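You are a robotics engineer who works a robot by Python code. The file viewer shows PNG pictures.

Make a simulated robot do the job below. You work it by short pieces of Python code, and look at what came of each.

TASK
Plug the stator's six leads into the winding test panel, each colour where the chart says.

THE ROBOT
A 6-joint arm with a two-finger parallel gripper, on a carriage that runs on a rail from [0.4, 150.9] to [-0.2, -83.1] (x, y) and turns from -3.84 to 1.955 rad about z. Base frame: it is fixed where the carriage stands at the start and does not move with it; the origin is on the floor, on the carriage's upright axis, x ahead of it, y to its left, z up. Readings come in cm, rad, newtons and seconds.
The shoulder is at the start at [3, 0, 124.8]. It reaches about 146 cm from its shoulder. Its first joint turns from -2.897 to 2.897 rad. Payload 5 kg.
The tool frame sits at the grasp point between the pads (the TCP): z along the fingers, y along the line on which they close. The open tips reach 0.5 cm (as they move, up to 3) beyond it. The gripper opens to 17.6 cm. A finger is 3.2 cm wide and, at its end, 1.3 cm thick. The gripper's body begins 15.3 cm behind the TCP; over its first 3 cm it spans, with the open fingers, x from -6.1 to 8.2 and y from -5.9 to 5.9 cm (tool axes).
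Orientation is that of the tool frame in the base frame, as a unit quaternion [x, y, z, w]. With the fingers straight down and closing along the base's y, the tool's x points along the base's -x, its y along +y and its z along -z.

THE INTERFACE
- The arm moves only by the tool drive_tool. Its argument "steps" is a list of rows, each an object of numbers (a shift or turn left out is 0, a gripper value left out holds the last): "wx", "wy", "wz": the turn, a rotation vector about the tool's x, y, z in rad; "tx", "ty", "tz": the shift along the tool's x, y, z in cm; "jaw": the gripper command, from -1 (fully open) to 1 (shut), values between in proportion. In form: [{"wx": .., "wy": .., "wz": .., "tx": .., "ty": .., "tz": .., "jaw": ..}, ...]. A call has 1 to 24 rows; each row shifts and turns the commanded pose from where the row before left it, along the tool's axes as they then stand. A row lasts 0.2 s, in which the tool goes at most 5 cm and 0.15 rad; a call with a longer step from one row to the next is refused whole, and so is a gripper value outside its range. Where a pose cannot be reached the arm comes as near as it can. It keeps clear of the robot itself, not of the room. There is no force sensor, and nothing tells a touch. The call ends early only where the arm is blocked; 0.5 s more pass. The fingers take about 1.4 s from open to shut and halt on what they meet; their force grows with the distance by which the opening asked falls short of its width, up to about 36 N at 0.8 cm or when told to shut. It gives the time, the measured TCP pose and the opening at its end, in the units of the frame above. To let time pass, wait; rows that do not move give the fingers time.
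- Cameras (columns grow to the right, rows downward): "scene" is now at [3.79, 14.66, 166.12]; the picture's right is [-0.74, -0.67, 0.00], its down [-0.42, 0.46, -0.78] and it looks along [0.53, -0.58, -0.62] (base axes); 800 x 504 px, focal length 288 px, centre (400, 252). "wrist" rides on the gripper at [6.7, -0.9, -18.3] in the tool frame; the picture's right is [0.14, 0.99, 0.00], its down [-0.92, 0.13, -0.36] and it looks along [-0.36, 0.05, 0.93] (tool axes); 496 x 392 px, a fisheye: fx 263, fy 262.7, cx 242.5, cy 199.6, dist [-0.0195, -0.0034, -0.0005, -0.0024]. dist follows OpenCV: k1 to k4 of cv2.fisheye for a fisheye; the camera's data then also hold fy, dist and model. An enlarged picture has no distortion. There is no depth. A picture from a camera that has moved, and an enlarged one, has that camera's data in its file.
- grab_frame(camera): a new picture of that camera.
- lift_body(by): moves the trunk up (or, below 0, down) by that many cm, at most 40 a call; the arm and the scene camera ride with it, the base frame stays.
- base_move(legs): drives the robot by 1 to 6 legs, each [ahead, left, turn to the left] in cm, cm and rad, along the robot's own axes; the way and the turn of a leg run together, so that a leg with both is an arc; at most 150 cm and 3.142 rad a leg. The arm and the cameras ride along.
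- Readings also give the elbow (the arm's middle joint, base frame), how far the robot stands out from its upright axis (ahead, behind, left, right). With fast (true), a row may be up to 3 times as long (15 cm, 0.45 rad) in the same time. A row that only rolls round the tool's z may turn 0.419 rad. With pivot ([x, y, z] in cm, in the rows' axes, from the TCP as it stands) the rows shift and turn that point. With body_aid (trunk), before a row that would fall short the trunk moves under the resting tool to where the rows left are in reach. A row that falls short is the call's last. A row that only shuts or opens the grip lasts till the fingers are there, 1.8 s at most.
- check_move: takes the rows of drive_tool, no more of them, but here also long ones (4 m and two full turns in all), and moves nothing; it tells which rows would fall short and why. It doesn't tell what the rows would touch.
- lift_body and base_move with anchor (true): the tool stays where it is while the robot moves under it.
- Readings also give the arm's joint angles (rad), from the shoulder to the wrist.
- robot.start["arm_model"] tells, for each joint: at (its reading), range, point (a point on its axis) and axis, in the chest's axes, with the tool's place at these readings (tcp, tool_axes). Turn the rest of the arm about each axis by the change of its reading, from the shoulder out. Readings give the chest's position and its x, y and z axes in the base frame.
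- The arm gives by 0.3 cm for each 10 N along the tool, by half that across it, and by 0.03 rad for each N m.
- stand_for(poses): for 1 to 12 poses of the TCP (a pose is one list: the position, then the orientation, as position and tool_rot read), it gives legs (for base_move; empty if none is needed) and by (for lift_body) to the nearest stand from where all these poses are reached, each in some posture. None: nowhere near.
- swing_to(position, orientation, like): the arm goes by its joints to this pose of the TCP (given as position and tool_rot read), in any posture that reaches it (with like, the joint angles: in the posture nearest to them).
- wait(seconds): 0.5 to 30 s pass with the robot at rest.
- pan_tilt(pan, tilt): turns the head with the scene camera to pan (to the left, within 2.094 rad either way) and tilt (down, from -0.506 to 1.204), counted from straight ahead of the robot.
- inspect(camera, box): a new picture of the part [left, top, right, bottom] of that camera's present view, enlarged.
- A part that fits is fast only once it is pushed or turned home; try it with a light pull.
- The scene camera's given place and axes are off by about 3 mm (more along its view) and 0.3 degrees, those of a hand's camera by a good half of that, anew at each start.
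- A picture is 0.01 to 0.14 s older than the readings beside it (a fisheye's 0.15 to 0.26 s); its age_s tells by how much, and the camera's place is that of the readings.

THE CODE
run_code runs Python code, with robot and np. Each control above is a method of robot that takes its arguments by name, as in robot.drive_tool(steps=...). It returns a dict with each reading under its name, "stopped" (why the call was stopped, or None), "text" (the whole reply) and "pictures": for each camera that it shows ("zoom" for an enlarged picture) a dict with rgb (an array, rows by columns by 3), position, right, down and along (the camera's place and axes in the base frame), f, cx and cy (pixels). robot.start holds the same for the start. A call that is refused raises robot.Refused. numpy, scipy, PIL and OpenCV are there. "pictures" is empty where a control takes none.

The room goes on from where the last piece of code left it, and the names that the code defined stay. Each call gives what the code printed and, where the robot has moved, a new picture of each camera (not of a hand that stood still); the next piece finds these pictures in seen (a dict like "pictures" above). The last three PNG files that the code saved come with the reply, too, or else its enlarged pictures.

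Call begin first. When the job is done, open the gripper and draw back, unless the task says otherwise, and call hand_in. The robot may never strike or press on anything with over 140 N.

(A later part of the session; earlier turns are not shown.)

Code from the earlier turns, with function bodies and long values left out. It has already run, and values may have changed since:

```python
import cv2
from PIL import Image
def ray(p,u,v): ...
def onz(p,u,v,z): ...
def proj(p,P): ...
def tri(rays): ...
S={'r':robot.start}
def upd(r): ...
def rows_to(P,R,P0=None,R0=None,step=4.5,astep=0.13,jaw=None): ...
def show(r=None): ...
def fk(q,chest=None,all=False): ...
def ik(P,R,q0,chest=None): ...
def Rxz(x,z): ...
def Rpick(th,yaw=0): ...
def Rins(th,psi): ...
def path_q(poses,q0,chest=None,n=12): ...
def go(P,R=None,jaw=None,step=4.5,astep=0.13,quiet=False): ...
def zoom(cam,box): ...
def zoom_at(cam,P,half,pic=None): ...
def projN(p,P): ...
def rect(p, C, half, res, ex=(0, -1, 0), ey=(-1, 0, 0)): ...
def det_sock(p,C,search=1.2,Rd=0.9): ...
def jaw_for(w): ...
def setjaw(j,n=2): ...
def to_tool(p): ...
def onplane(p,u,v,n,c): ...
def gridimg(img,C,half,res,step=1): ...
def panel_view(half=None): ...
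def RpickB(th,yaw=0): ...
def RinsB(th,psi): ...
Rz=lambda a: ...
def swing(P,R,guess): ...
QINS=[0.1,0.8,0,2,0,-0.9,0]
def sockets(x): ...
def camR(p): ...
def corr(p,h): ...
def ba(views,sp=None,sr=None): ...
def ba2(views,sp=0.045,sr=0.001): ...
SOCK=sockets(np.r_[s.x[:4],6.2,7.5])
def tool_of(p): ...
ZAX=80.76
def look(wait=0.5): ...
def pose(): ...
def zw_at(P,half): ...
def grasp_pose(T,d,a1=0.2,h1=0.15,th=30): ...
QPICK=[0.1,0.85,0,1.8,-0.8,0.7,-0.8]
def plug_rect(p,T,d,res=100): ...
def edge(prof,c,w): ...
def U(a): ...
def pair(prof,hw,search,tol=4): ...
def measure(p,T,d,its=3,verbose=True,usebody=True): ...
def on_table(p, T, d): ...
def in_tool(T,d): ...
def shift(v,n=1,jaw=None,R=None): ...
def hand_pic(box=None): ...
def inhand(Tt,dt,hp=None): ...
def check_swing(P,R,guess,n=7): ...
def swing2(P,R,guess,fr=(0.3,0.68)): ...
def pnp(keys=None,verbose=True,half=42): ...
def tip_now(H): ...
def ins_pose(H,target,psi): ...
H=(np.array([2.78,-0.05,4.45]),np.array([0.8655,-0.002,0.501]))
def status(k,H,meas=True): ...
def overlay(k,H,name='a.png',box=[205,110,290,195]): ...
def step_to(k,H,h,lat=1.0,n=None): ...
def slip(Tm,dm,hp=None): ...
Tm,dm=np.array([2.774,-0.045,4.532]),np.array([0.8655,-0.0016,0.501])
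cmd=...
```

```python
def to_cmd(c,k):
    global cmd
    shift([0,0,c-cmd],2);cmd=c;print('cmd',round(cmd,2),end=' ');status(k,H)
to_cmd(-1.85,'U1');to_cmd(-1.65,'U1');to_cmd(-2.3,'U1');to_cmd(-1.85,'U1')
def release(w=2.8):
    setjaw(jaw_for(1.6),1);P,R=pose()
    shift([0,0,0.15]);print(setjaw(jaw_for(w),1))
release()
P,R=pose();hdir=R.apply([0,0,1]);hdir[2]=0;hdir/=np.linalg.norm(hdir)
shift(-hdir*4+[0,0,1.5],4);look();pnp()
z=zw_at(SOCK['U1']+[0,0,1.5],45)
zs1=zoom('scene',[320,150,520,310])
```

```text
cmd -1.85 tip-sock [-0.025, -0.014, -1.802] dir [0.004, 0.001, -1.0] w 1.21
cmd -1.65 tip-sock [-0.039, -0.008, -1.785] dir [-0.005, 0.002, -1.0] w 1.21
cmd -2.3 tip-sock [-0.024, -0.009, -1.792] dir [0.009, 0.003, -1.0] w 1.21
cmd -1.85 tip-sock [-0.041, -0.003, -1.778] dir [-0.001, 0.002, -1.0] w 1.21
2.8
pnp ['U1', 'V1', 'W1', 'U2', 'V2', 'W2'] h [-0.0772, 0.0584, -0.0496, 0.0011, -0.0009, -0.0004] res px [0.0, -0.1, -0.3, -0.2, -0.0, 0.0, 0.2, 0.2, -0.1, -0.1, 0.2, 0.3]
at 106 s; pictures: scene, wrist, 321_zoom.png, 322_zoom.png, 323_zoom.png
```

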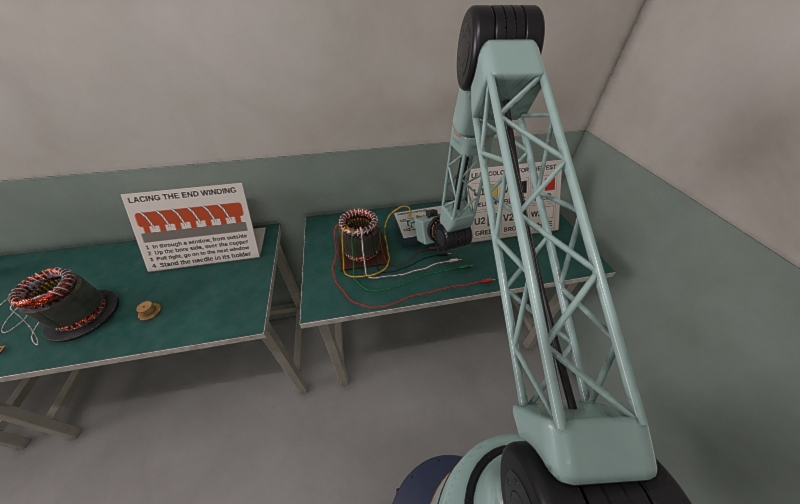

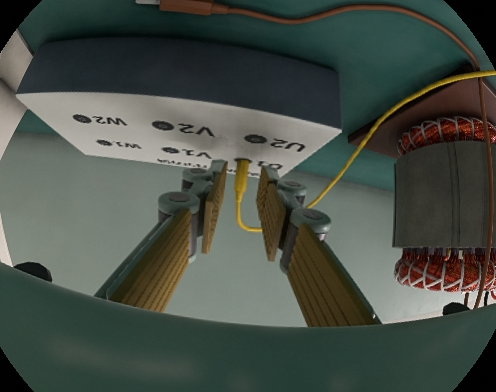

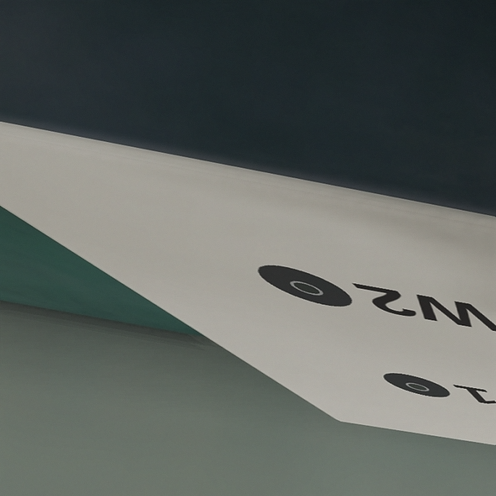

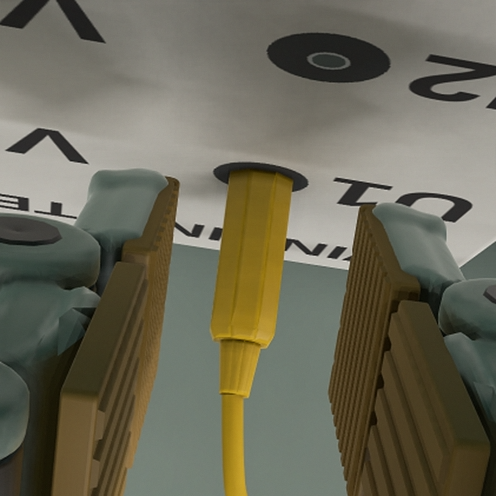

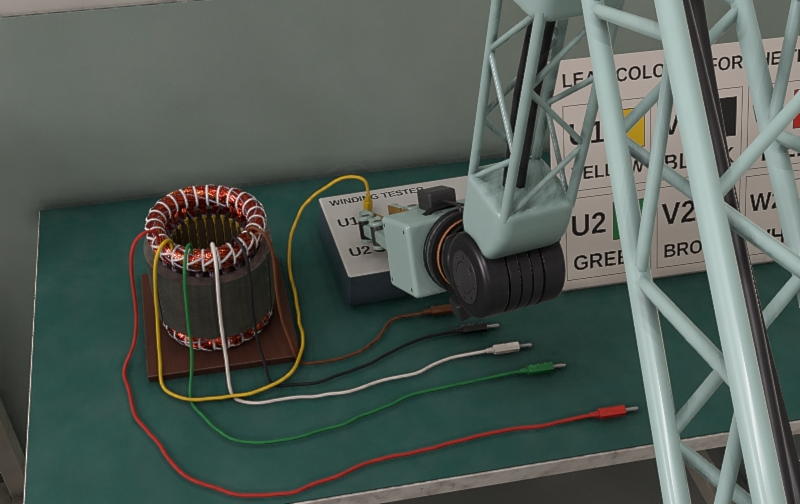

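```python
def retreat():
    P,R=pose();hdir=R.apply([0,0,1]);hdir[2]=0;hdir/=np.linalg.norm(hdir)
    go(P-hdir*8+[0,0,8],R,step=3,quiet=True);go([80,-82,108],R,quiet=True)
def hover(T,d,h=7,first=True):
    Pg,Rg=grasp_pose(T,d)
    if first:
        setjaw(jaw_for(2.6),0);swing2(Pg+[0,3,22],Rg,QPICK)
    go(Pg+[0,0,h],Rg,step=3)
    look();z=zw_at(np.array(T)-2.8*np.array(d),48);S['z']=z
    T,d,im=measure(z,T,d);Image.fromarray(im).save('a.png');return on_table(z,T,d)
retreat()
T,d=hover([74.1,-94.1,ZAX],[0,-1,0]);print(T,d)
```

```text
pos [78.32, -83.2, 107.24] rot [-0.265, 0.897, -0.055, 0.349] w 2.6 j [0.281, 0.581, 0.0, 2.304, -0.588, -0.497, -0.229] t 111.1
pos [75.89, -85.0, 106.26] rot [-0.528, 0.832, -0.152, 0.081] w 2.6 j [0.138, 0.562, 0.0, 2.107, -0.707, 0.195, -0.592] t 113.3
pos [74.11, -86.56, 105.28] rot [0.685, -0.682, 0.182, 0.18] w 2.6 j [-0.009, 0.672, 0.0, 1.951, -0.853, 0.717, -0.852] t 115.0
pos [73.87, -89.34, 90.17] rot [-0.679, 0.686, -0.183, -0.187] w 2.6 j [0.028, 0.885, 0.0, 1.955, -1.112, 0.597, -0.562] t 116.6
T [73.935, -93.987, 80.764] d [-0.0024, -1.0, 0.0001] res [0.001, 0.001, 0.002, -0.003, -0.004, 0.002, -0.0] w [0.39, 0.39, 0.39, 1.21, 1.21, 0.69, 0.6] front [-1.746, -1.754] rear [-5.041, -4.981] rel [-6.014, -6.009]
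[ 73.93 -93.99  80.76] [-0. -1.  0.]
at 117 s; pictures: scene, wrist, a.png
```

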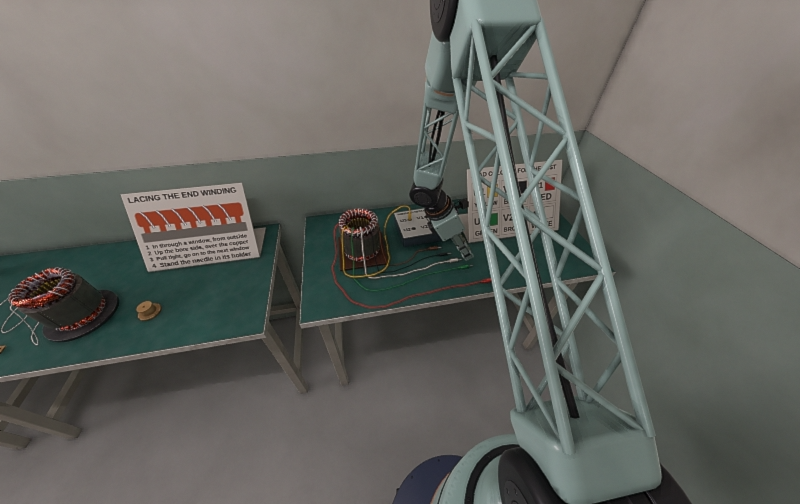

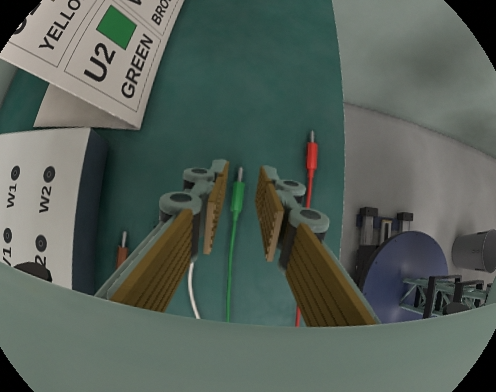

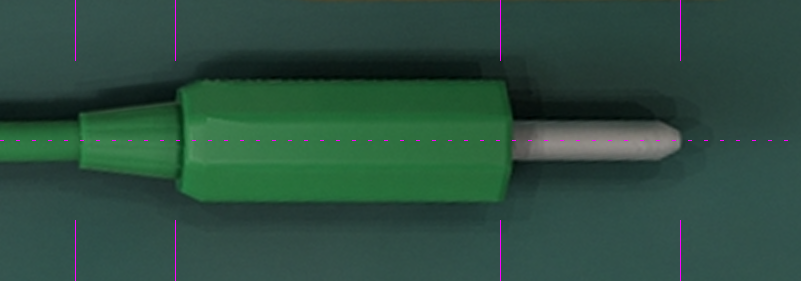

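```python
L0=6.03
def rel_measure(T,d,half=55):
    look();z=zw_at(np.array(T)-2.8*np.array(d),half)
    T1,d1,im=measure(z,T,d);T1,d1=on_table(z,T1,d1);k=L0/-S['m']['rel'];S['im']=im
    assert abs(k-1)<0.012,k
    return z['position']+(T1-z['position'])*k,d1
def descend(T,d):
    Pg,Rg=grasp_pose(T,d,h1=0.13);go(Pg+[0,0,1.2],Rg,step=2,quiet=True)
    T,d=rel_measure(T,d);Pg,Rg=grasp_pose(T,d,h1=0.13);print('corr',Pg-pose()[0])
    go(Pg,Rg,step=0.6,quiet=True)
    T,d=rel_measure(T,d);print('left',grasp_pose(T,d,h1=0.13)[0]-pose()[0],'tool',in_tool(T,d))
    return T,d
def grab(T,d):
    global Tm,dm,H
    Tt,dt=in_tool(T,d)
    setjaw(jaw_for(1.5),1);print('width',setjaw(1,3));look()
    H=inhand(Tt,dt);print('on table',H)
    P,R=pose();go(P+[0,0,5],R,step=1.5,quiet=True);look()
    hp=hand_pic();Tm,dm,im=measure(hp,*H,usebody=False,verbose=False);H=inhand(Tm,dm,hp);print('lifted',H,S['r']['gripper_width'])
T,d=descend(T,d);grab(T,d)
```

```text
T [73.928, -94.131, 80.76] d [-0.0035, -1.0, 0.0] res [0.001, 0.001, 0.001, -0.002, -0.004, 0.001, 0.0] w [0.39, 0.39, 0.39, 1.22, 1.22, 0.69, 0.61] front [-1.732, -1.738] rear [-5.042, -5.042] rel [-6.009, -6.01]
corr [ 0.    0.07 -1.25]
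T [74.052, -94.166, 80.677] d [-0.0046, -1.0, 0.0001] res [0.002, 0.001, 0.002, -0.004, -0.003, 0.001, 0.001] w [0.39, 0.39, 0.39, 1.22, 1.22, 0.69, 0.61] front [-1.728, -1.733] rear [-5.05, -5.052] rel [-6.017, -6.023]
left [-0.04  0.02 -0.04] tool (array([ 2.75, -0.  ,  4.47]), array([ 0.87, -0.  ,  0.5 ]))
width 1.19
T [2.76, -0.061, 4.481] d [0.865, -0.004, 0.5018] res [-0.0, -0.0, 0.0, -0.001, 0.001] w [0.39, 0.39, 0.39, 0.7, 0.61] front [-1.689, -1.737] rear [-5.061, -5.061] rel [-6.037, -6.036]
on table (array([ 2.76, -0.06,  4.46]), array([ 0.86, -0.  ,  0.5 ]))
T [2.764, -0.059, 4.457] d [0.865, -0.0034, 0.5018] res [0.0, -0.0, 0.0, -0.001, 0.001] w [0.39, 0.39, 0.39, 0.67, 0.58] front [-1.684, -1.741] rear [-4.976, -4.981] rel [-6.014, -5.995]
lifted (array([ 2.75, -0.06,  4.55]), array([ 0.86, -0.  ,  0.5 ])) 1.19
at 125 s; pictures: scene, wrist, 343_zoom.png, 348_zoom.png, 352_zoom.png
```

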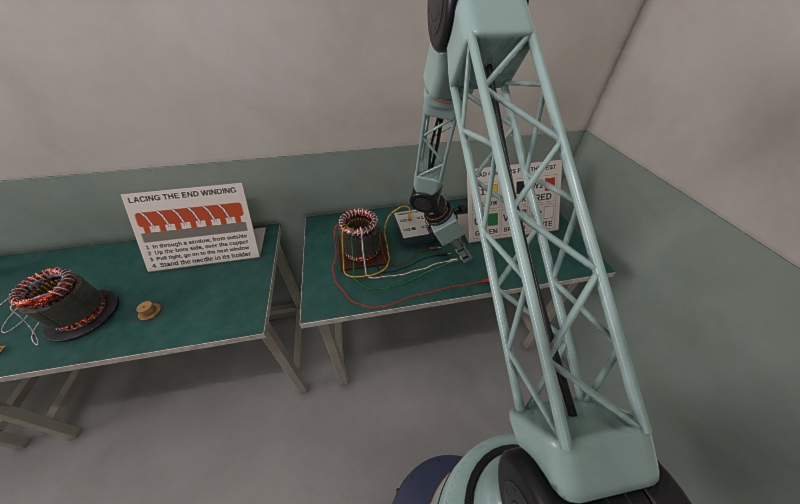

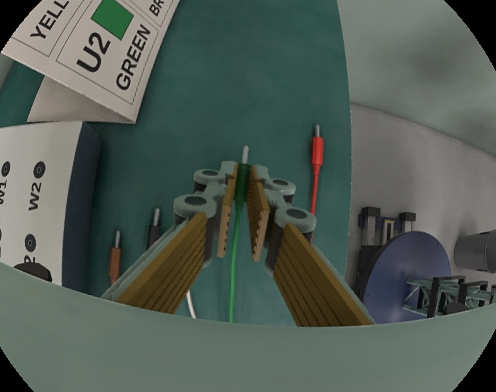

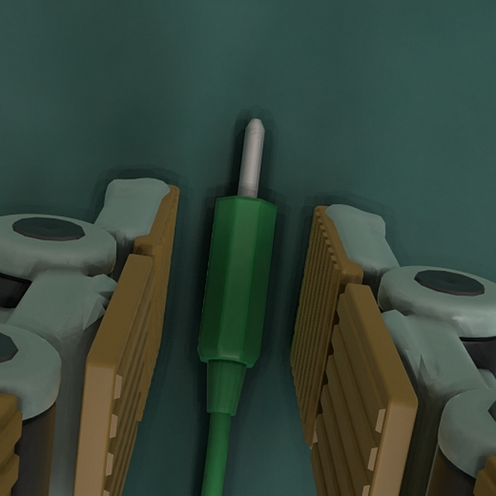

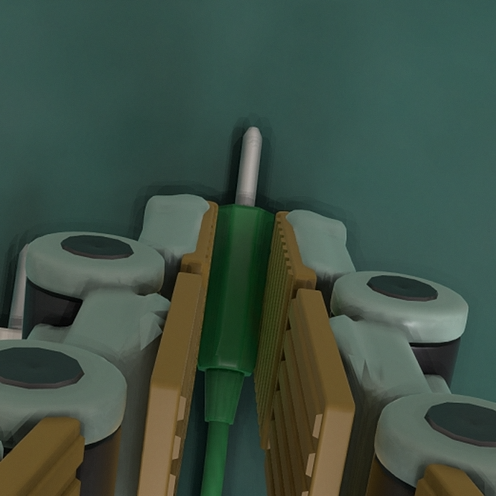

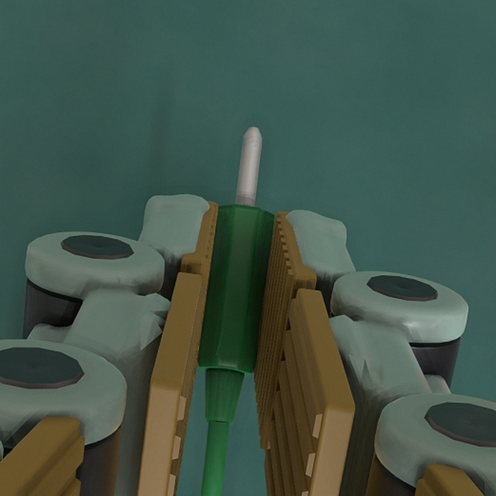

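```python
H=(np.array([2.76,-0.055,4.48]),np.array([0.865,-0.003,0.5018]))
go([74,-80,105],None,step=3)
swing2([83,-76,105],RinsB(30,8),QINS)
look();print(S['r']['gripper_width'],inhand(Tm,dm))
zs1=zoom('scene',[320,150,520,310])
```

```text
pos [73.93, -79.93, 105.12] rot [-0.681, 0.684, -0.184, -0.184] w 1.19 j [-0.105, 0.679, 0.0, 1.943, -0.81, 0.761, -0.796] t 127.1
pos [76.65, -78.83, 104.97] rot [-0.533, 0.831, -0.138, 0.081] w 1.19 j [0.052, 0.579, 0.0, 2.096, -0.644, 0.215, -0.581] t 128.9
pos [80.2, -77.19, 104.91] rot [-0.271, 0.9, -0.044, 0.338] w 1.19 j [0.176, 0.618, 0.0, 2.278, -0.49, -0.471, -0.243] t 131.1
pos [83.0, -75.85, 104.95] rot [-0.061, 0.864, 0.035, 0.498] w 1.19 j [0.178, 0.761, 0.0, 2.382, -0.316, -1.049, 0.0] t 132.9
T [2.774, -0.035, 4.462] d [0.8651, 0.0018, 0.5016] res [-0.0, 0.001, -0.001, 0.0, -0.0] w [0.39, 0.39, 0.39, 0.68, 0.59] front [-1.727, -1.746] rear [-4.99, -4.997] rel [-6.032, -6.033]
1.19 (array([ 2.78, -0.04,  4.45]), array([0.87, 0.  , 0.5 ]))
at 133 s; pictures: scene, wrist, 360_zoom.png, 361_zoom.png
```

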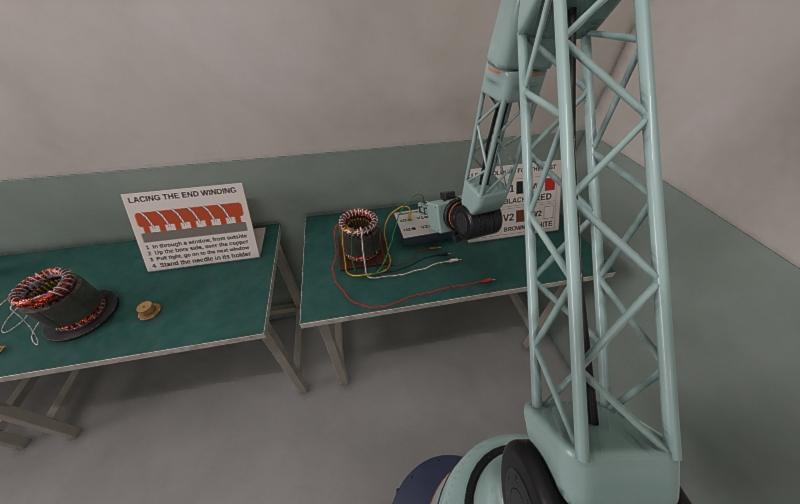

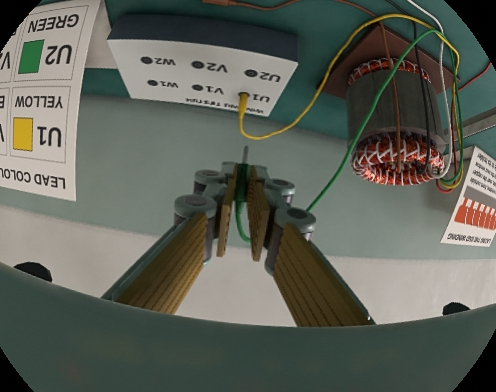

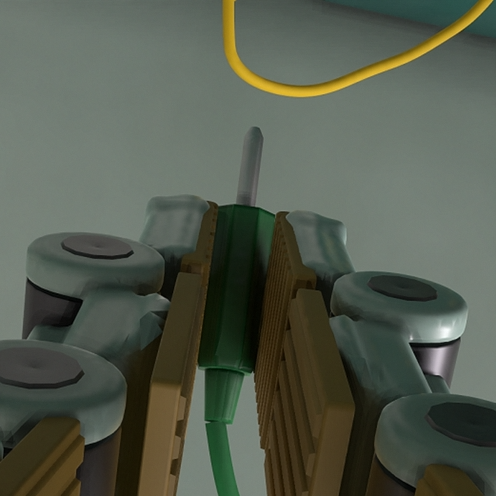

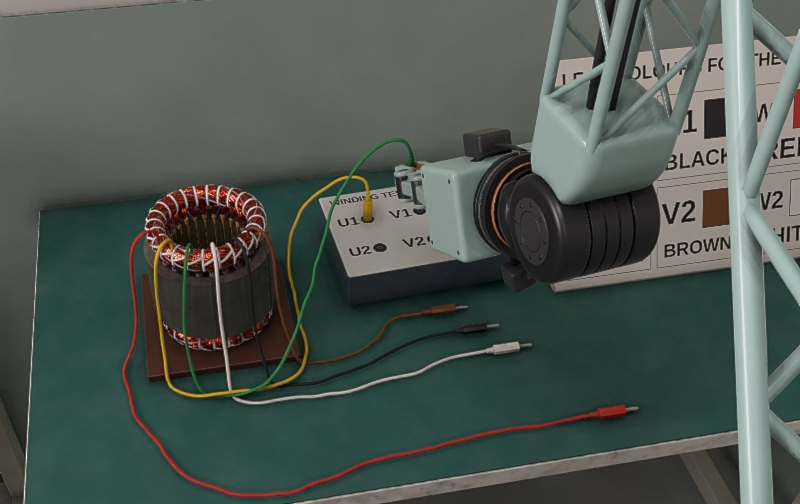

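```python
H=(np.array([2.77,-0.04,4.48]),np.array([0.865,0.001,0.5016]))
def approach(k,psi):
    go(*ins_pose(H,SOCK[k]+[0,0,9],psi),step=3,quiet=True)
    go(*ins_pose(H,SOCK[k]+[0,0,3.5],psi),step=2,quiet=True)
    status(k,H)
    go(*ins_pose(H,SOCK[k]+[0,0,1.0],psi),step=1,quiet=True)
    status(k,H);step_to(k,H,0.3);pnp();overlay(k,H)
approach('U2',8)
```

```text
tip-sock [0.103, 0.028, 3.63] dir [0.001, -0.0, -1.0] w 1.19
tip-sock [0.099, 0.086, 0.911] dir [0.001, -0.001, -1.0] w 1.19
tip-sock [0.07, -0.029, 0.443] dir [0.002, -0.0, -1.0] w 1.19
skip U1 (34, np.float64(0.913), np.float64(0.004))
pnp ['V1', 'W1', 'U2', 'V2', 'W2'] h [-0.0138, 0.0298, -0.0477, 0.0004, -0.0018, 0.0002] res px [0.1, 0.1, -0.3, -0.3, -0.1, -0.1, 0.3, 0.2, -0.1, 0.0]
at 139 s; pictures: scene, wrist, a.png
```

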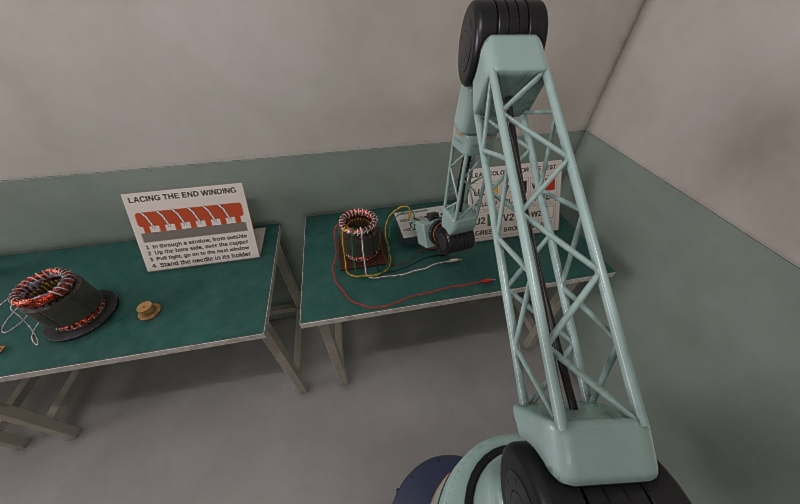

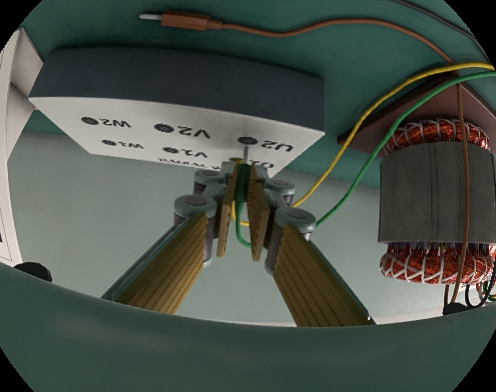

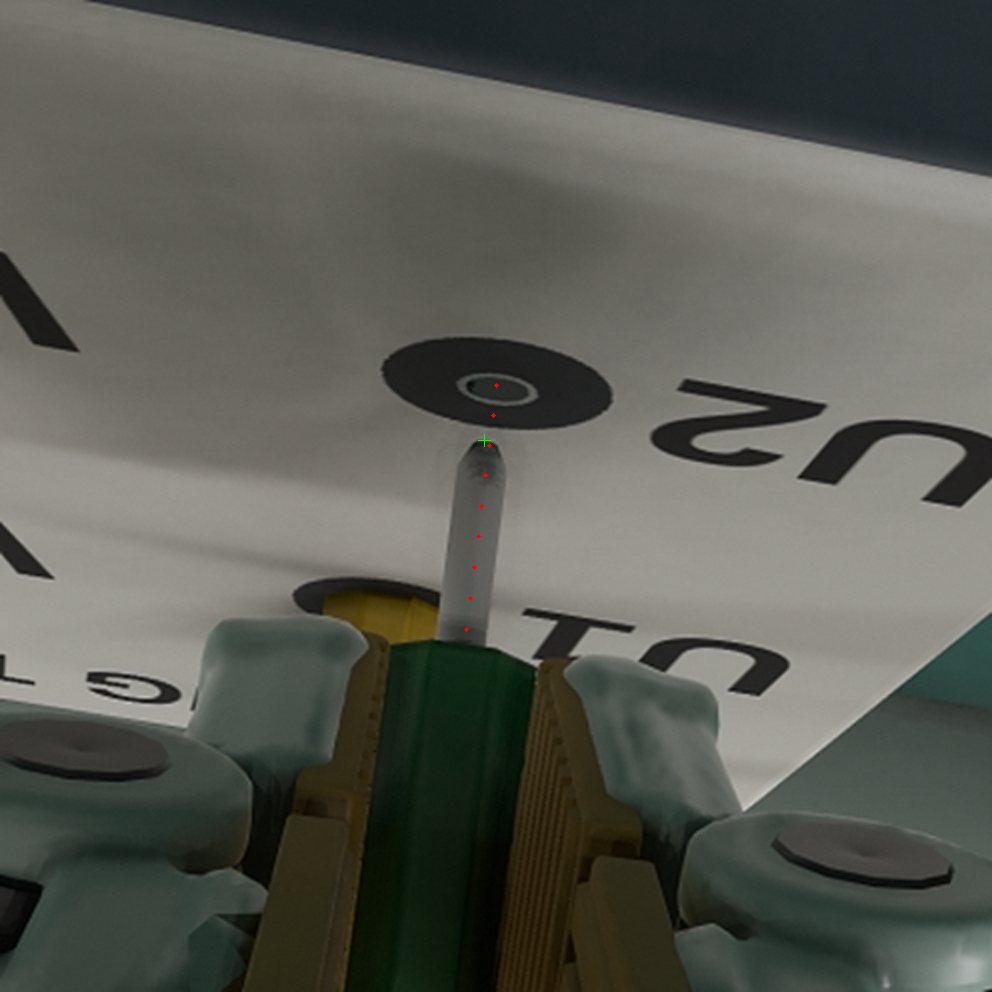

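```python
def enter(k):
    global cmd
    step_to(k,H,0.15)
    t,_=tip_now(H);e=t-SOCK[k]
    if np.linalg.norm(e[:2])>0.09: print('not aligned');return False
    step_to(k,H,-0.5);cmd=-0.5;overlay(k,H);return True
enter('U2')
```

```text
tip-sock [-0.044, -0.004, 0.087] dir [0.001, -0.0, -1.0] w 1.19
tip-sock [-0.008, -0.009, -0.463] dir [0.002, -0.001, -1.0] w 1.19
at 141 s; pictures: scene, wrist, a.png
```

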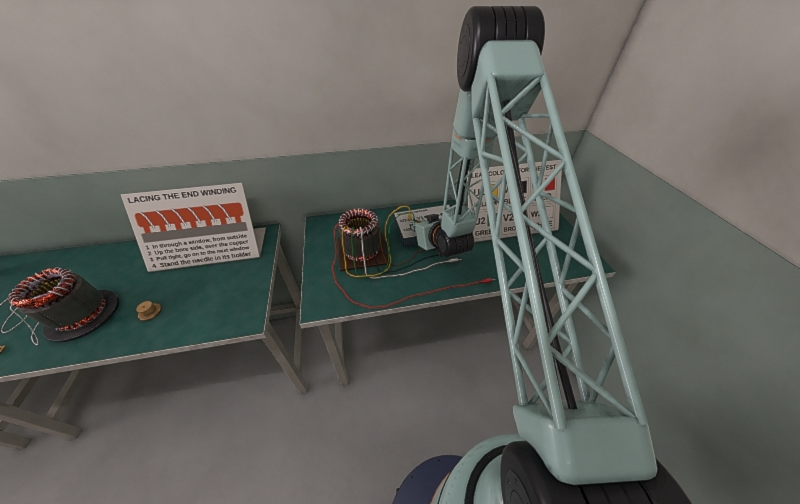

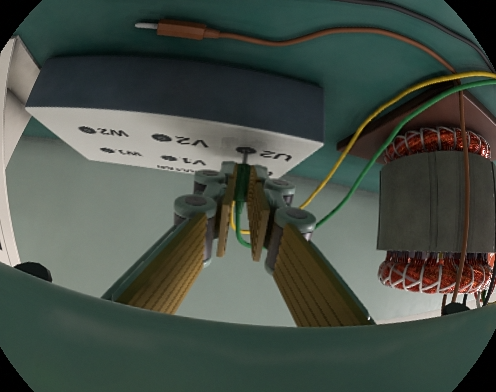

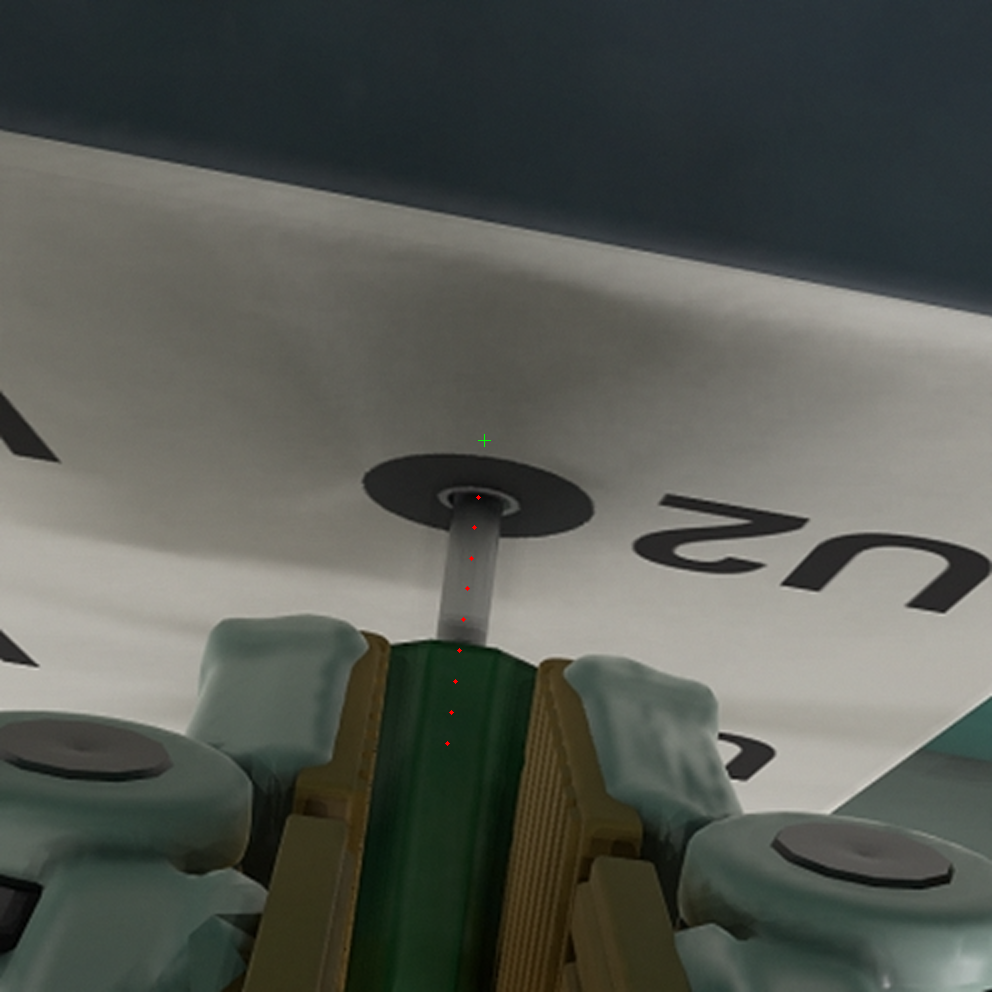

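```python
def home(k):
    print(slip(Tm,dm))
    for c in(-1.0,-1.5,-1.9,-2.2,-2.45,-1.85,-1.65,-2.35,-1.87): to_cmd(c,k)
    print(slip(Tm,dm));overlay(k,H,'a.png',box=[195,125,295,225])
home('U2')
```

```text
([-6.022, -6.024], [-5.045, -4.965, -4.99])
cmd -1.0 tip-sock [-0.018, -0.012, -0.918] dir [-0.0, 0.0, -1.0] w 1.19
cmd -1.5 tip-sock [0.003, -0.012, -1.233] dir [0.006, 0.0, -1.0] w 1.19
cmd -1.9 tip-sock [-0.032, -0.005, -1.592] dir [0.007, 0.003, -1.0] w 1.19
cmd -2.2 tip-sock [-0.026, -0.003, -1.813] dir [0.01, 0.001, -1.0] w 1.19
cmd -2.45 tip-sock [0.005, -0.007, -1.814] dir [0.015, 0.002, -1.0] w 1.19
cmd -1.85 tip-sock [-0.008, -0.009, -1.818] dir [0.004, 0.0, -1.0] w 1.19
cmd -1.65 tip-sock [-0.014, -0.007, -1.805] dir [-0.004, -0.002, -1.0] w 1.19
cmd -2.35 tip-sock [-0.007, -0.005, -1.808] dir [0.012, 0.001, -1.0] w 1.19
cmd -1.87 tip-sock [0.005, -0.011, -1.809] dir [0.001, -0.0, -1.0] w 1.19
([-6.024, -6.026], [-5.044, -4.968, -4.993])
at 152 s; pictures: scene, wrist, a.png
```

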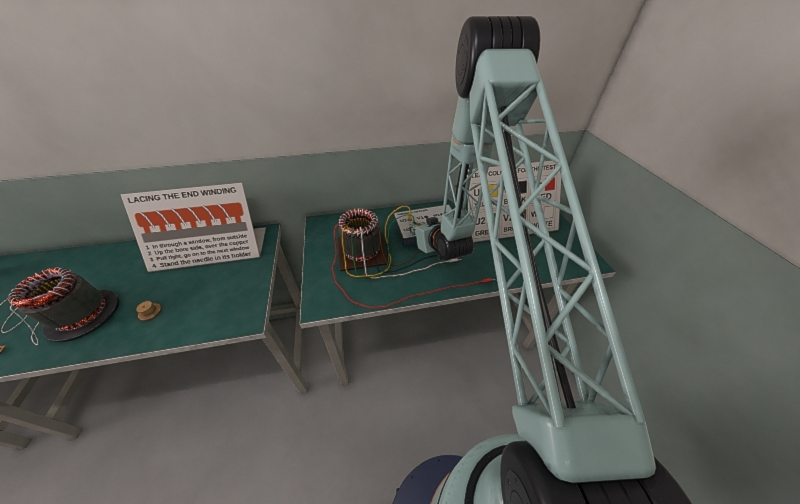

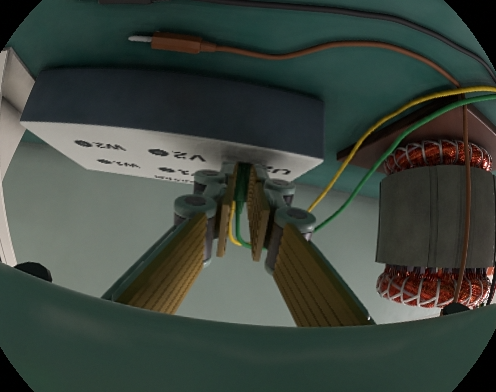

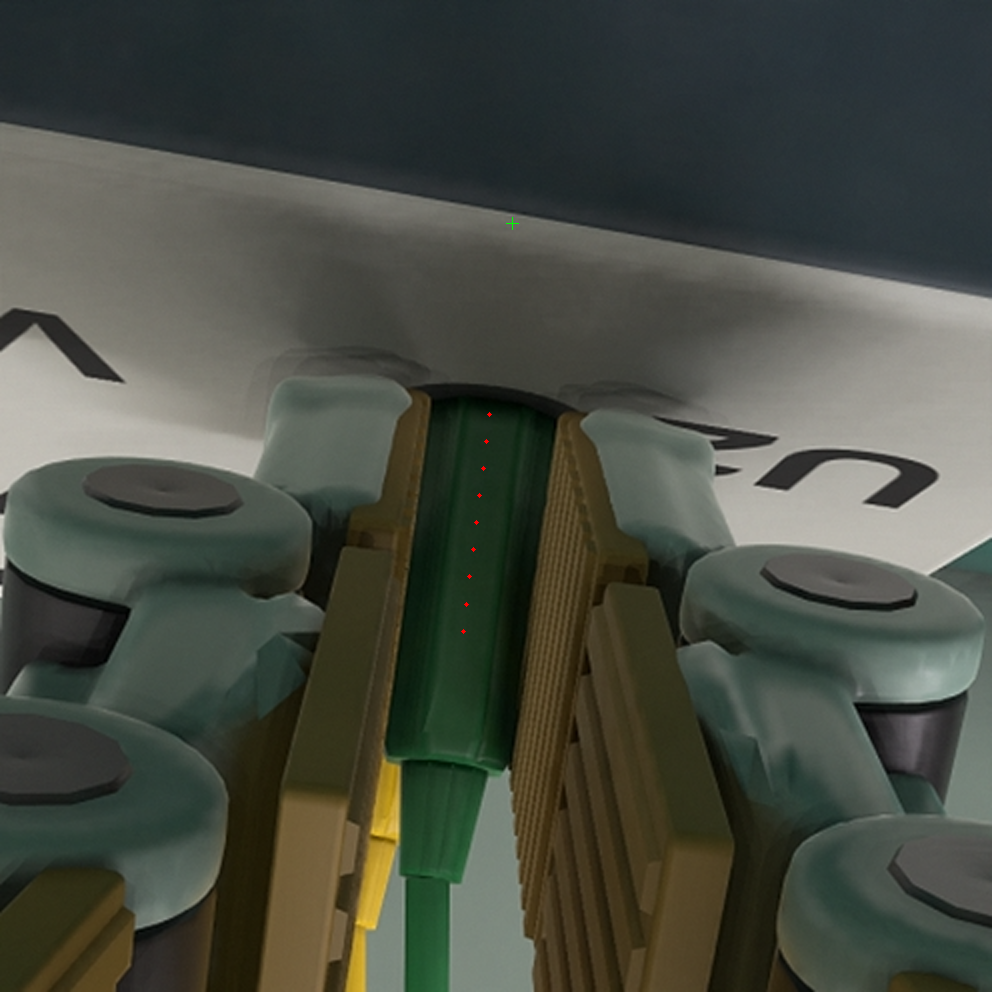

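```python
def let_go(k):
    release()
    P,R=pose();hdir=R.apply([0,0,1]);hdir[2]=0;hdir/=np.linalg.norm(hdir)
    shift(-hdir*4+[0,0,1.5],4);look()
    z=zw_at(SOCK[k]+[0,0,1.5],45);Image.fromarray(z['rgb']).save('c.png')
let_go('U2');retreat()
T,d=hover([82.15,-88.15,ZAX],[0,-1,0],h=9);print(T,d)
zs1=zoom('scene',[320,130,520,300]);Image.fromarray(zs1['rgb']).save('b.png')
```

```text
2.8
pos [80.47, -81.41, 107.18] rot [-0.284, 0.893, -0.063, 0.345] w 2.59 j [0.237, 0.592, 0.0, 2.26, -0.557, -0.456, -0.258] t 161.3
pos [81.39, -80.93, 106.12] rot [-0.541, 0.821, -0.158, 0.085] w 2.59 j [0.07, 0.606, 0.0, 2.007, -0.646, 0.244, -0.63] t 163.4
pos [82.2, -80.47, 105.17] rot [-0.681, 0.684, -0.183, -0.184] w 2.59 j [-0.087, 0.756, 0.0, 1.742, -0.731, 0.845, -0.93] t 165.3
pos [81.97, -83.41, 92.38] rot [0.684, -0.682, 0.184, 0.182] w 2.59 j [-0.049, 0.911, 0.0, 1.765, -0.885, 0.702, -0.768] t 166.8
T [82.034, -88.071, 80.762] d [-0.0463, -0.9989, 0.0009] res [0.021, 0.004, -0.014, -0.053, -0.075, 0.019, -0.004] w [0.39, 0.39, 0.39, 1.21, 1.21, 0.74, 0.66] front [-1.767, -1.733] rear [-4.938, -4.959] rel [-5.823, -5.953]
[ 82.03 -88.07  80.76] [-0.05 -1.    0.  ]
at 167 s; pictures: scene, wrist, c.png, a.png, b.png
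```

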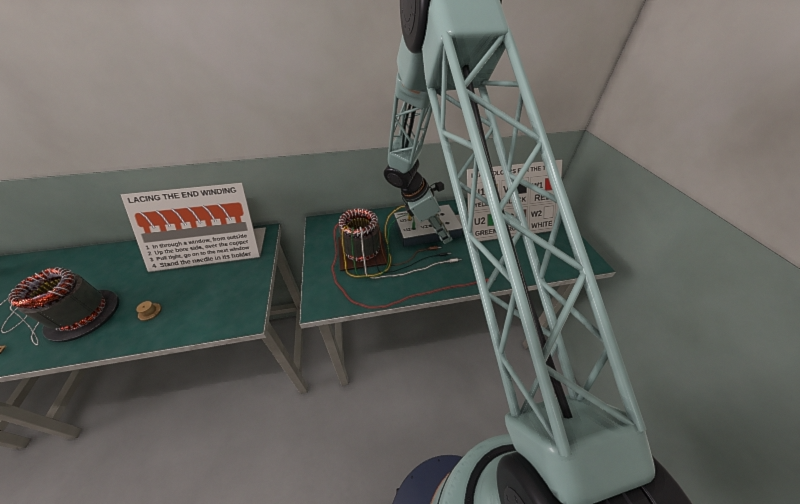

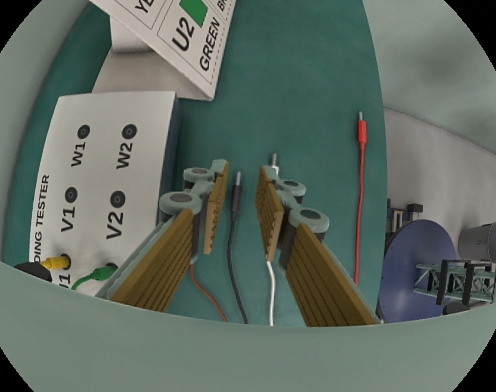

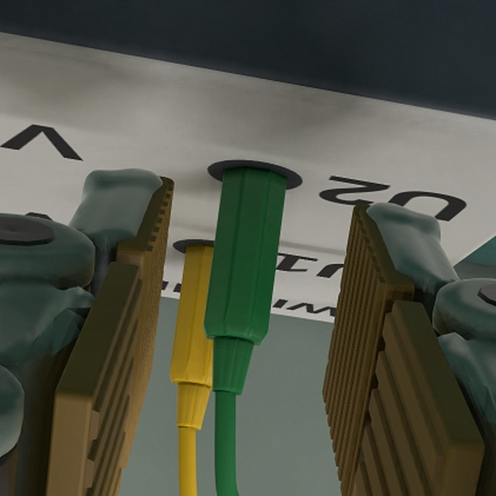

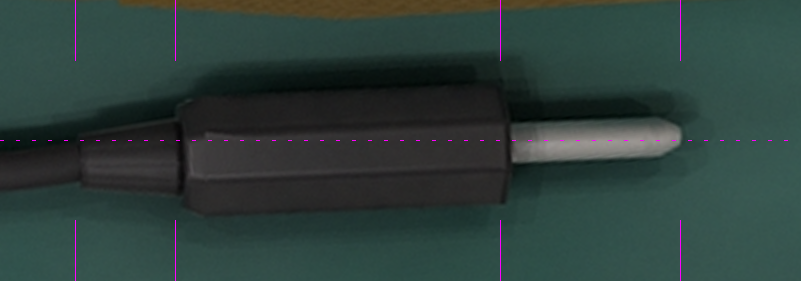

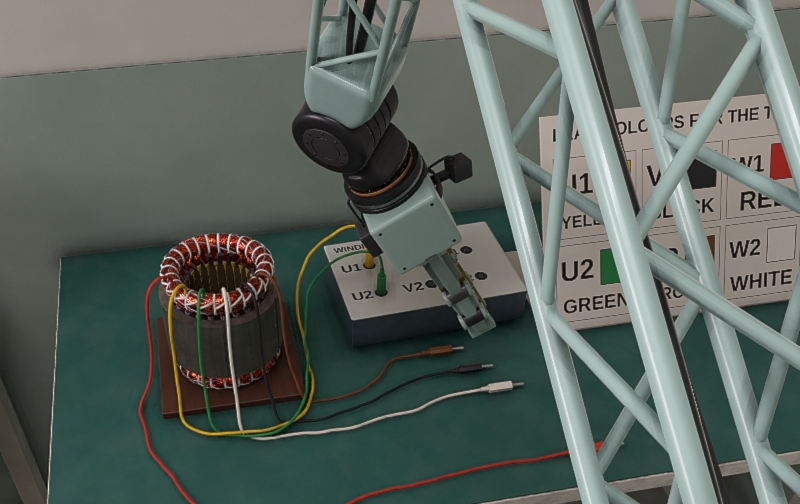

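```python
_plug_rect=plug_rect
S['chroma']=True
def plug_rect(p,T,d,res=100):
    im,e=_plug_rect(p,T,d,res)
    if S.get('chroma'):
        f=cv2.GaussianBlur(im.astype(np.float32),(0,0),1.0)
        c=np.clip(128+(f[...,1]-f[...,0])*4,0,255)
        cr=np.clip(128+500*(f[...,1]-f[...,0])/(f[...,1]+f[...,0]+10),0,255)
        im=np.dstack([cr,cr,f.mean(2)]).astype(np.uint8)
    return im,e
z=S['z'];T,d,im=measure(z,[82.1,-88.07,ZAX],[0,-1,0]);T,d=on_table(z,T,d)
Image.fromarray(np.vstack([im,_plug_rect(z,T,d)[0]])).save('a.png')
P,R=pose()
scp=corr(zs1,np.zeros(6))
for uv in [(357,228),(368,255),(381,250),(362,215),(470,160),(470,176),(455,182),(398,272),(460,240)]:
    o,dd=ray(zs1,*uv);o=R.inv().apply(o-P);dd=R.inv().apply(dd)
    print(uv,[(o+dd*(y-o[1])/dd[1]).round(1).tolist() for y in(0,2.5,5.5)])
```

```text
T [82.074, -88.087, 80.761] d [-0.0054, -1.0, 0.0001] res [-0.001, 0.001, 0.001, 0.001, -0.002, 0.001, -0.001] w [0.41, 0.41, 0.42, 1.22, 1.21, 0.71, 0.62] front [-1.809, -1.782] rear [-5.05, -4.997] rel [-6.041, -6.015]
(357, 228) [[-5.9, 0.0, -19.8], [-5.5, 2.5, -21.7], [-4.9, 5.5, -24.1]]
(368, 255) [[-6.8, 0.0, -15.5], [-6.3, 2.5, -17.6], [-5.7, 5.5, -20.2]]
(381, 250) [[-5.2, 0.0, -15.2], [-4.7, 2.5, -17.3], [-4.2, 5.5, -19.8]]
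(362, 215) [[-4.6, 0.0, -21.0], [-4.2, 2.5, -22.9], [-3.7, 5.5, -25.2]]
(470, 160) [[8.5, 0.0, -19.9], [8.5, 2.5, -21.8], [8.5, 5.5, -24.2]]
(470, 176) [[7.7, 0.0, -17.9], [7.7, 2.5, -20.0], [7.7, 5.5, -22.4]]
(455, 182) [[6.0, 0.0, -18.3], [6.0, 2.5, -20.3], [6.1, 5.5, -22.7]]
(398, 272) [[-5.1, 0.0, -10.9], [-4.7, 2.5, -13.1], [-4.1, 5.5, -15.8]]
(460, 240) [[3.1, 0.0, -10.4], [3.3, 2.5, -12.7], [3.5, 5.5, -15.4]]
at 167 s; pictures: a.png
```

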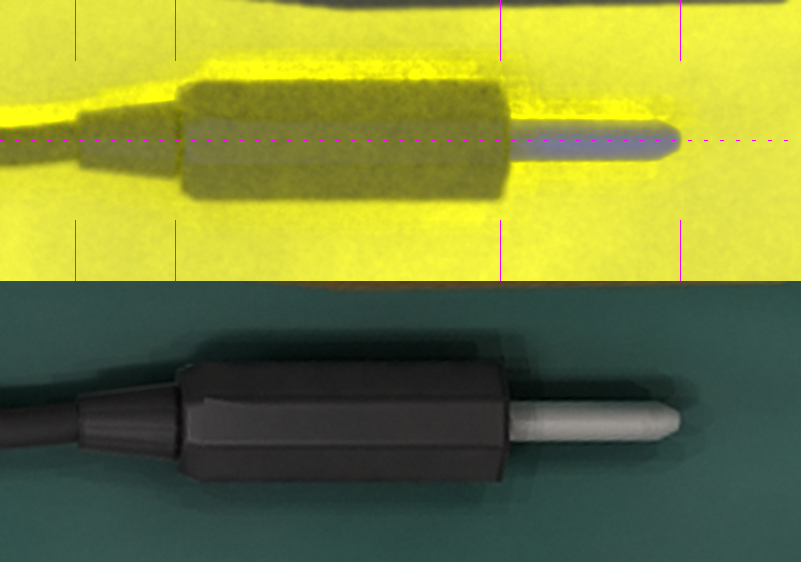

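```python
T,d=descend(T,d);Image.fromarray(np.vstack([S['im']])).save('a.png')
```

```text
T [82.159, -88.137, 80.757] d [-0.0058, -1.0, 0.0] res [-0.001, -0.0, -0.001, 0.002, 0.002, 0.0, -0.001] w [0.4, 0.41, 0.41, 1.24, 1.24, 0.71, 0.63] front [-1.772, -1.75] rear [-5.081, -5.0] rel [-6.061, -6.038]
corr [ 0.01  0.12 -1.23]
T [82.149, -88.126, 80.836] d [-0.0038, -1.0, -0.0001] res [-0.001, 0.001, 0.0, 0.002, -0.003, -0.001, 0.001] w [0.4, 0.41, 0.41, 1.24, 1.23, 0.7, 0.62] front [-1.748, -1.748] rear [-5.069, -5.058] rel [-6.048, -6.027]
left [ 0.05 -0.07 -0.2 ] tool (array([ 2.75, -0.12,  4.65]), array([ 0.87, -0.  ,  0.5 ]))
at 170 s; pictures: scene, wrist, a.png
```

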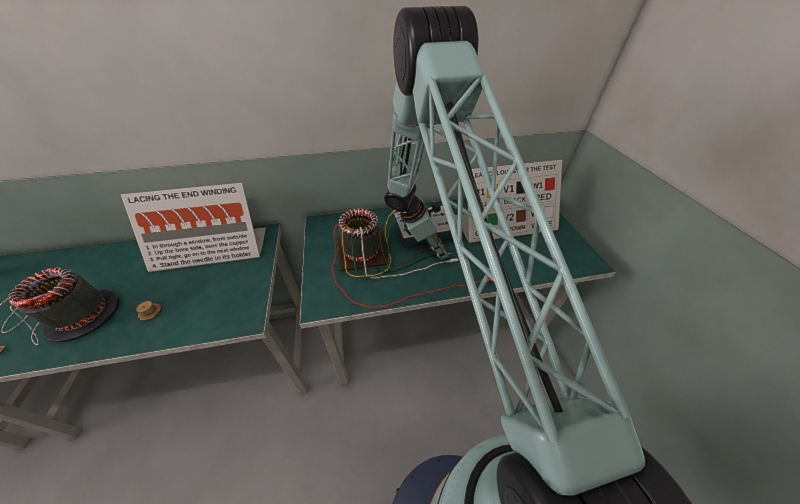

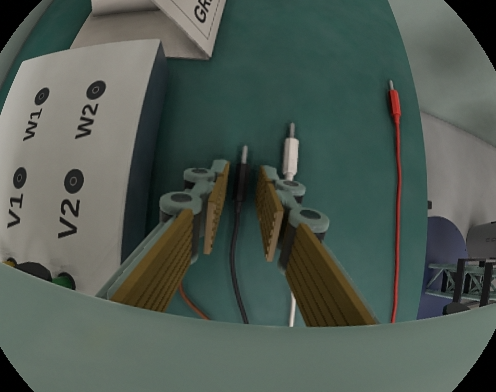

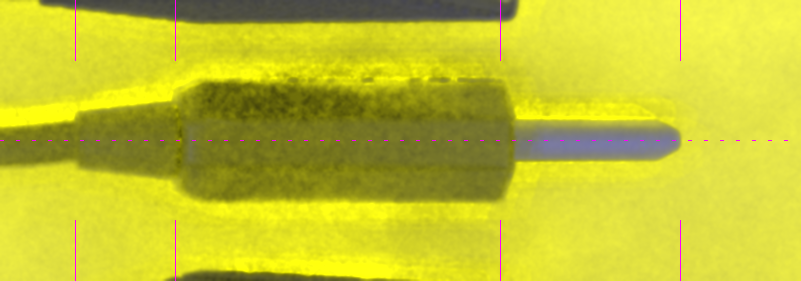

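```python
shift([0.05,-0.05,-0.24]);T,d=rel_measure(T,d);print('left',grasp_pose(T,d,h1=0.13)[0]-pose()[0],'tool',in_tool(T,d))
grab(T,d)
```

```text
T [82.21, -87.996, 80.784] d [-0.0026, -1.0, -0.0001] res [0.001, -0.001, -0.001, 0.001, 0.0, -0.001, 0.001] w [0.4, 0.4, 0.41, 1.24, 1.24, 0.7, 0.62] front [-1.813, -1.738] rear [-5.074, -4.977] rel [-6.045, -6.032]
left [ 0.02 -0.03 -0.1 ] tool (array([ 2.77, -0.08,  4.55]), array([ 0.87, -0.  ,  0.5 ]))
width 1.2
T [2.83, 0.014, 4.581] d [0.866, 0.0119, 0.5] res [0.0, -0.001, 0.001, 0.001, -0.001] w [0.4, 0.4, 0.41, 0.71, 0.63] front [-1.793, -1.752] rear [-4.994, -5.014] rel [-6.079, -6.066]
on table (array([2.86, 0.01, 4.42]), array([0.87, 0.01, 0.5 ]))
T [2.855, 0.006, 4.42] d [0.866, 0.0116, 0.5] res [-0.0, -0.0, 0.001, -0.0, 0.0] w [0.4, 0.4, 0.4, 0.64, 0.57] front [-1.764, -1.793] rear [-4.967, -4.962] rel [-5.988, -6.0]
lifted (array([2.83, 0.01, 4.56]), array([0.87, 0.01, 0.5 ])) 1.2
at 176 s; pictures: scene, wrist, 535_zoom.png, 540_zoom.png, 544_zoom.png
```

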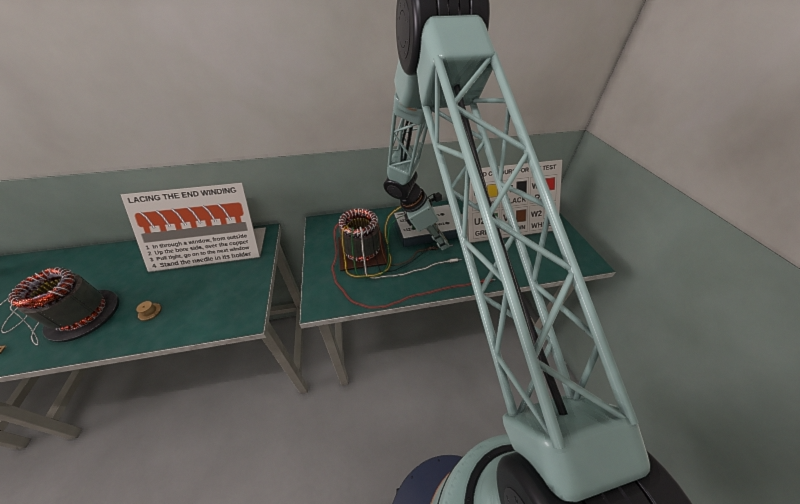

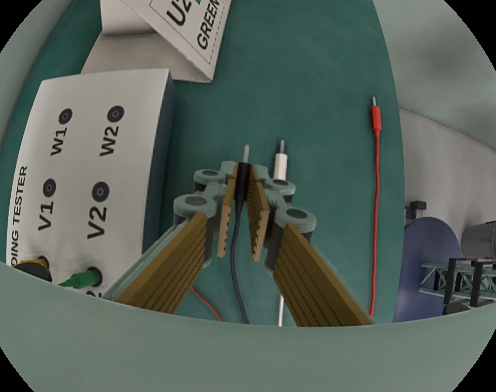

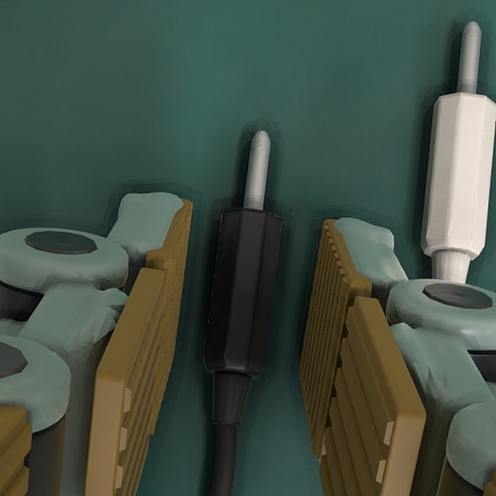

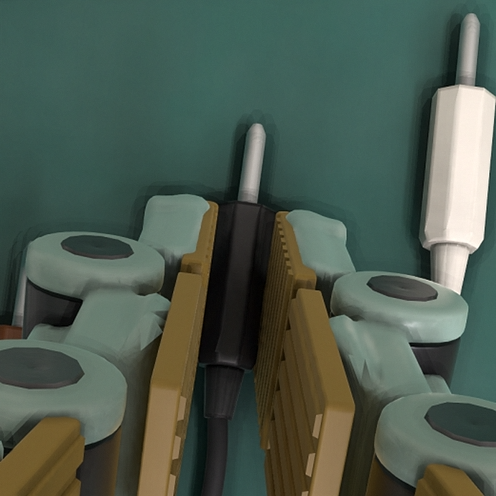

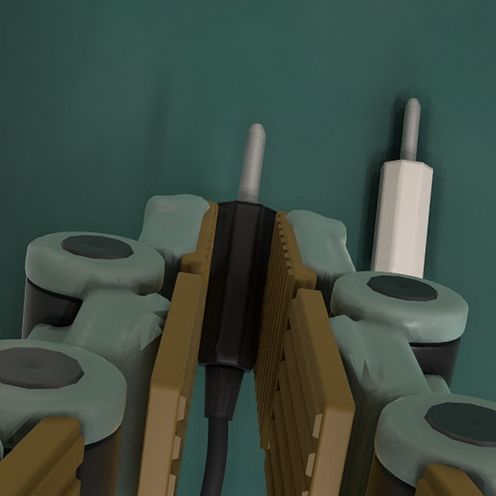

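```python
S['chroma']=False
H=(np.array([2.84,0.01,4.51]),np.array([0.866,0.0116,0.5]));Tm,dm=H
go([81,-83,101],None,step=3)
swing2([84,-82,102],RinsB(30,8),QINS)
look();print(S['r']['gripper_width'],inhand(Tm,dm))
zs1=zoom('scene',[320,150,520,310])
```

```text
pos [81.18, -82.73, 101.07] rot [-0.682, 0.685, -0.18, -0.184] w 1.2 j [-0.056, 0.792, 0.0, 1.777, -0.784, 0.778, -0.885] t 177.8
pos [81.99, -82.49, 101.45] rot [-0.546, 0.821, -0.15, 0.071] w 1.2 j [0.089, 0.681, 0.0, 1.979, -0.679, 0.23, -0.618] t 179.6
pos [83.09, -82.2, 101.75] rot [-0.286, 0.897, -0.057, 0.332] w 1.2 j [0.241, 0.693, 0.0, 2.196, -0.56, -0.464, -0.265] t 181.8
pos [83.88, -81.96, 101.87] rot [-0.061, 0.864, 0.036, 0.498] w 1.2 j [0.284, 0.82, 0.0, 2.325, -0.426, -1.047, -0.002] t 183.8
T [2.844, -0.011, 4.513] d [0.8659, 0.0067, 0.5002] res [0.0, 0.001, -0.001, 0.001, -0.0] w [0.39, 0.39, 0.39, 0.68, 0.6] front [-1.75, -1.753] rear [-5.009, -5.011] rel [-6.049, -6.05]
1.2 (array([ 2.86, -0.01,  4.44]), array([0.87, 0.01, 0.5 ]))
at 184 s; pictures: scene, wrist, 552_zoom.png, 553_zoom.png
```

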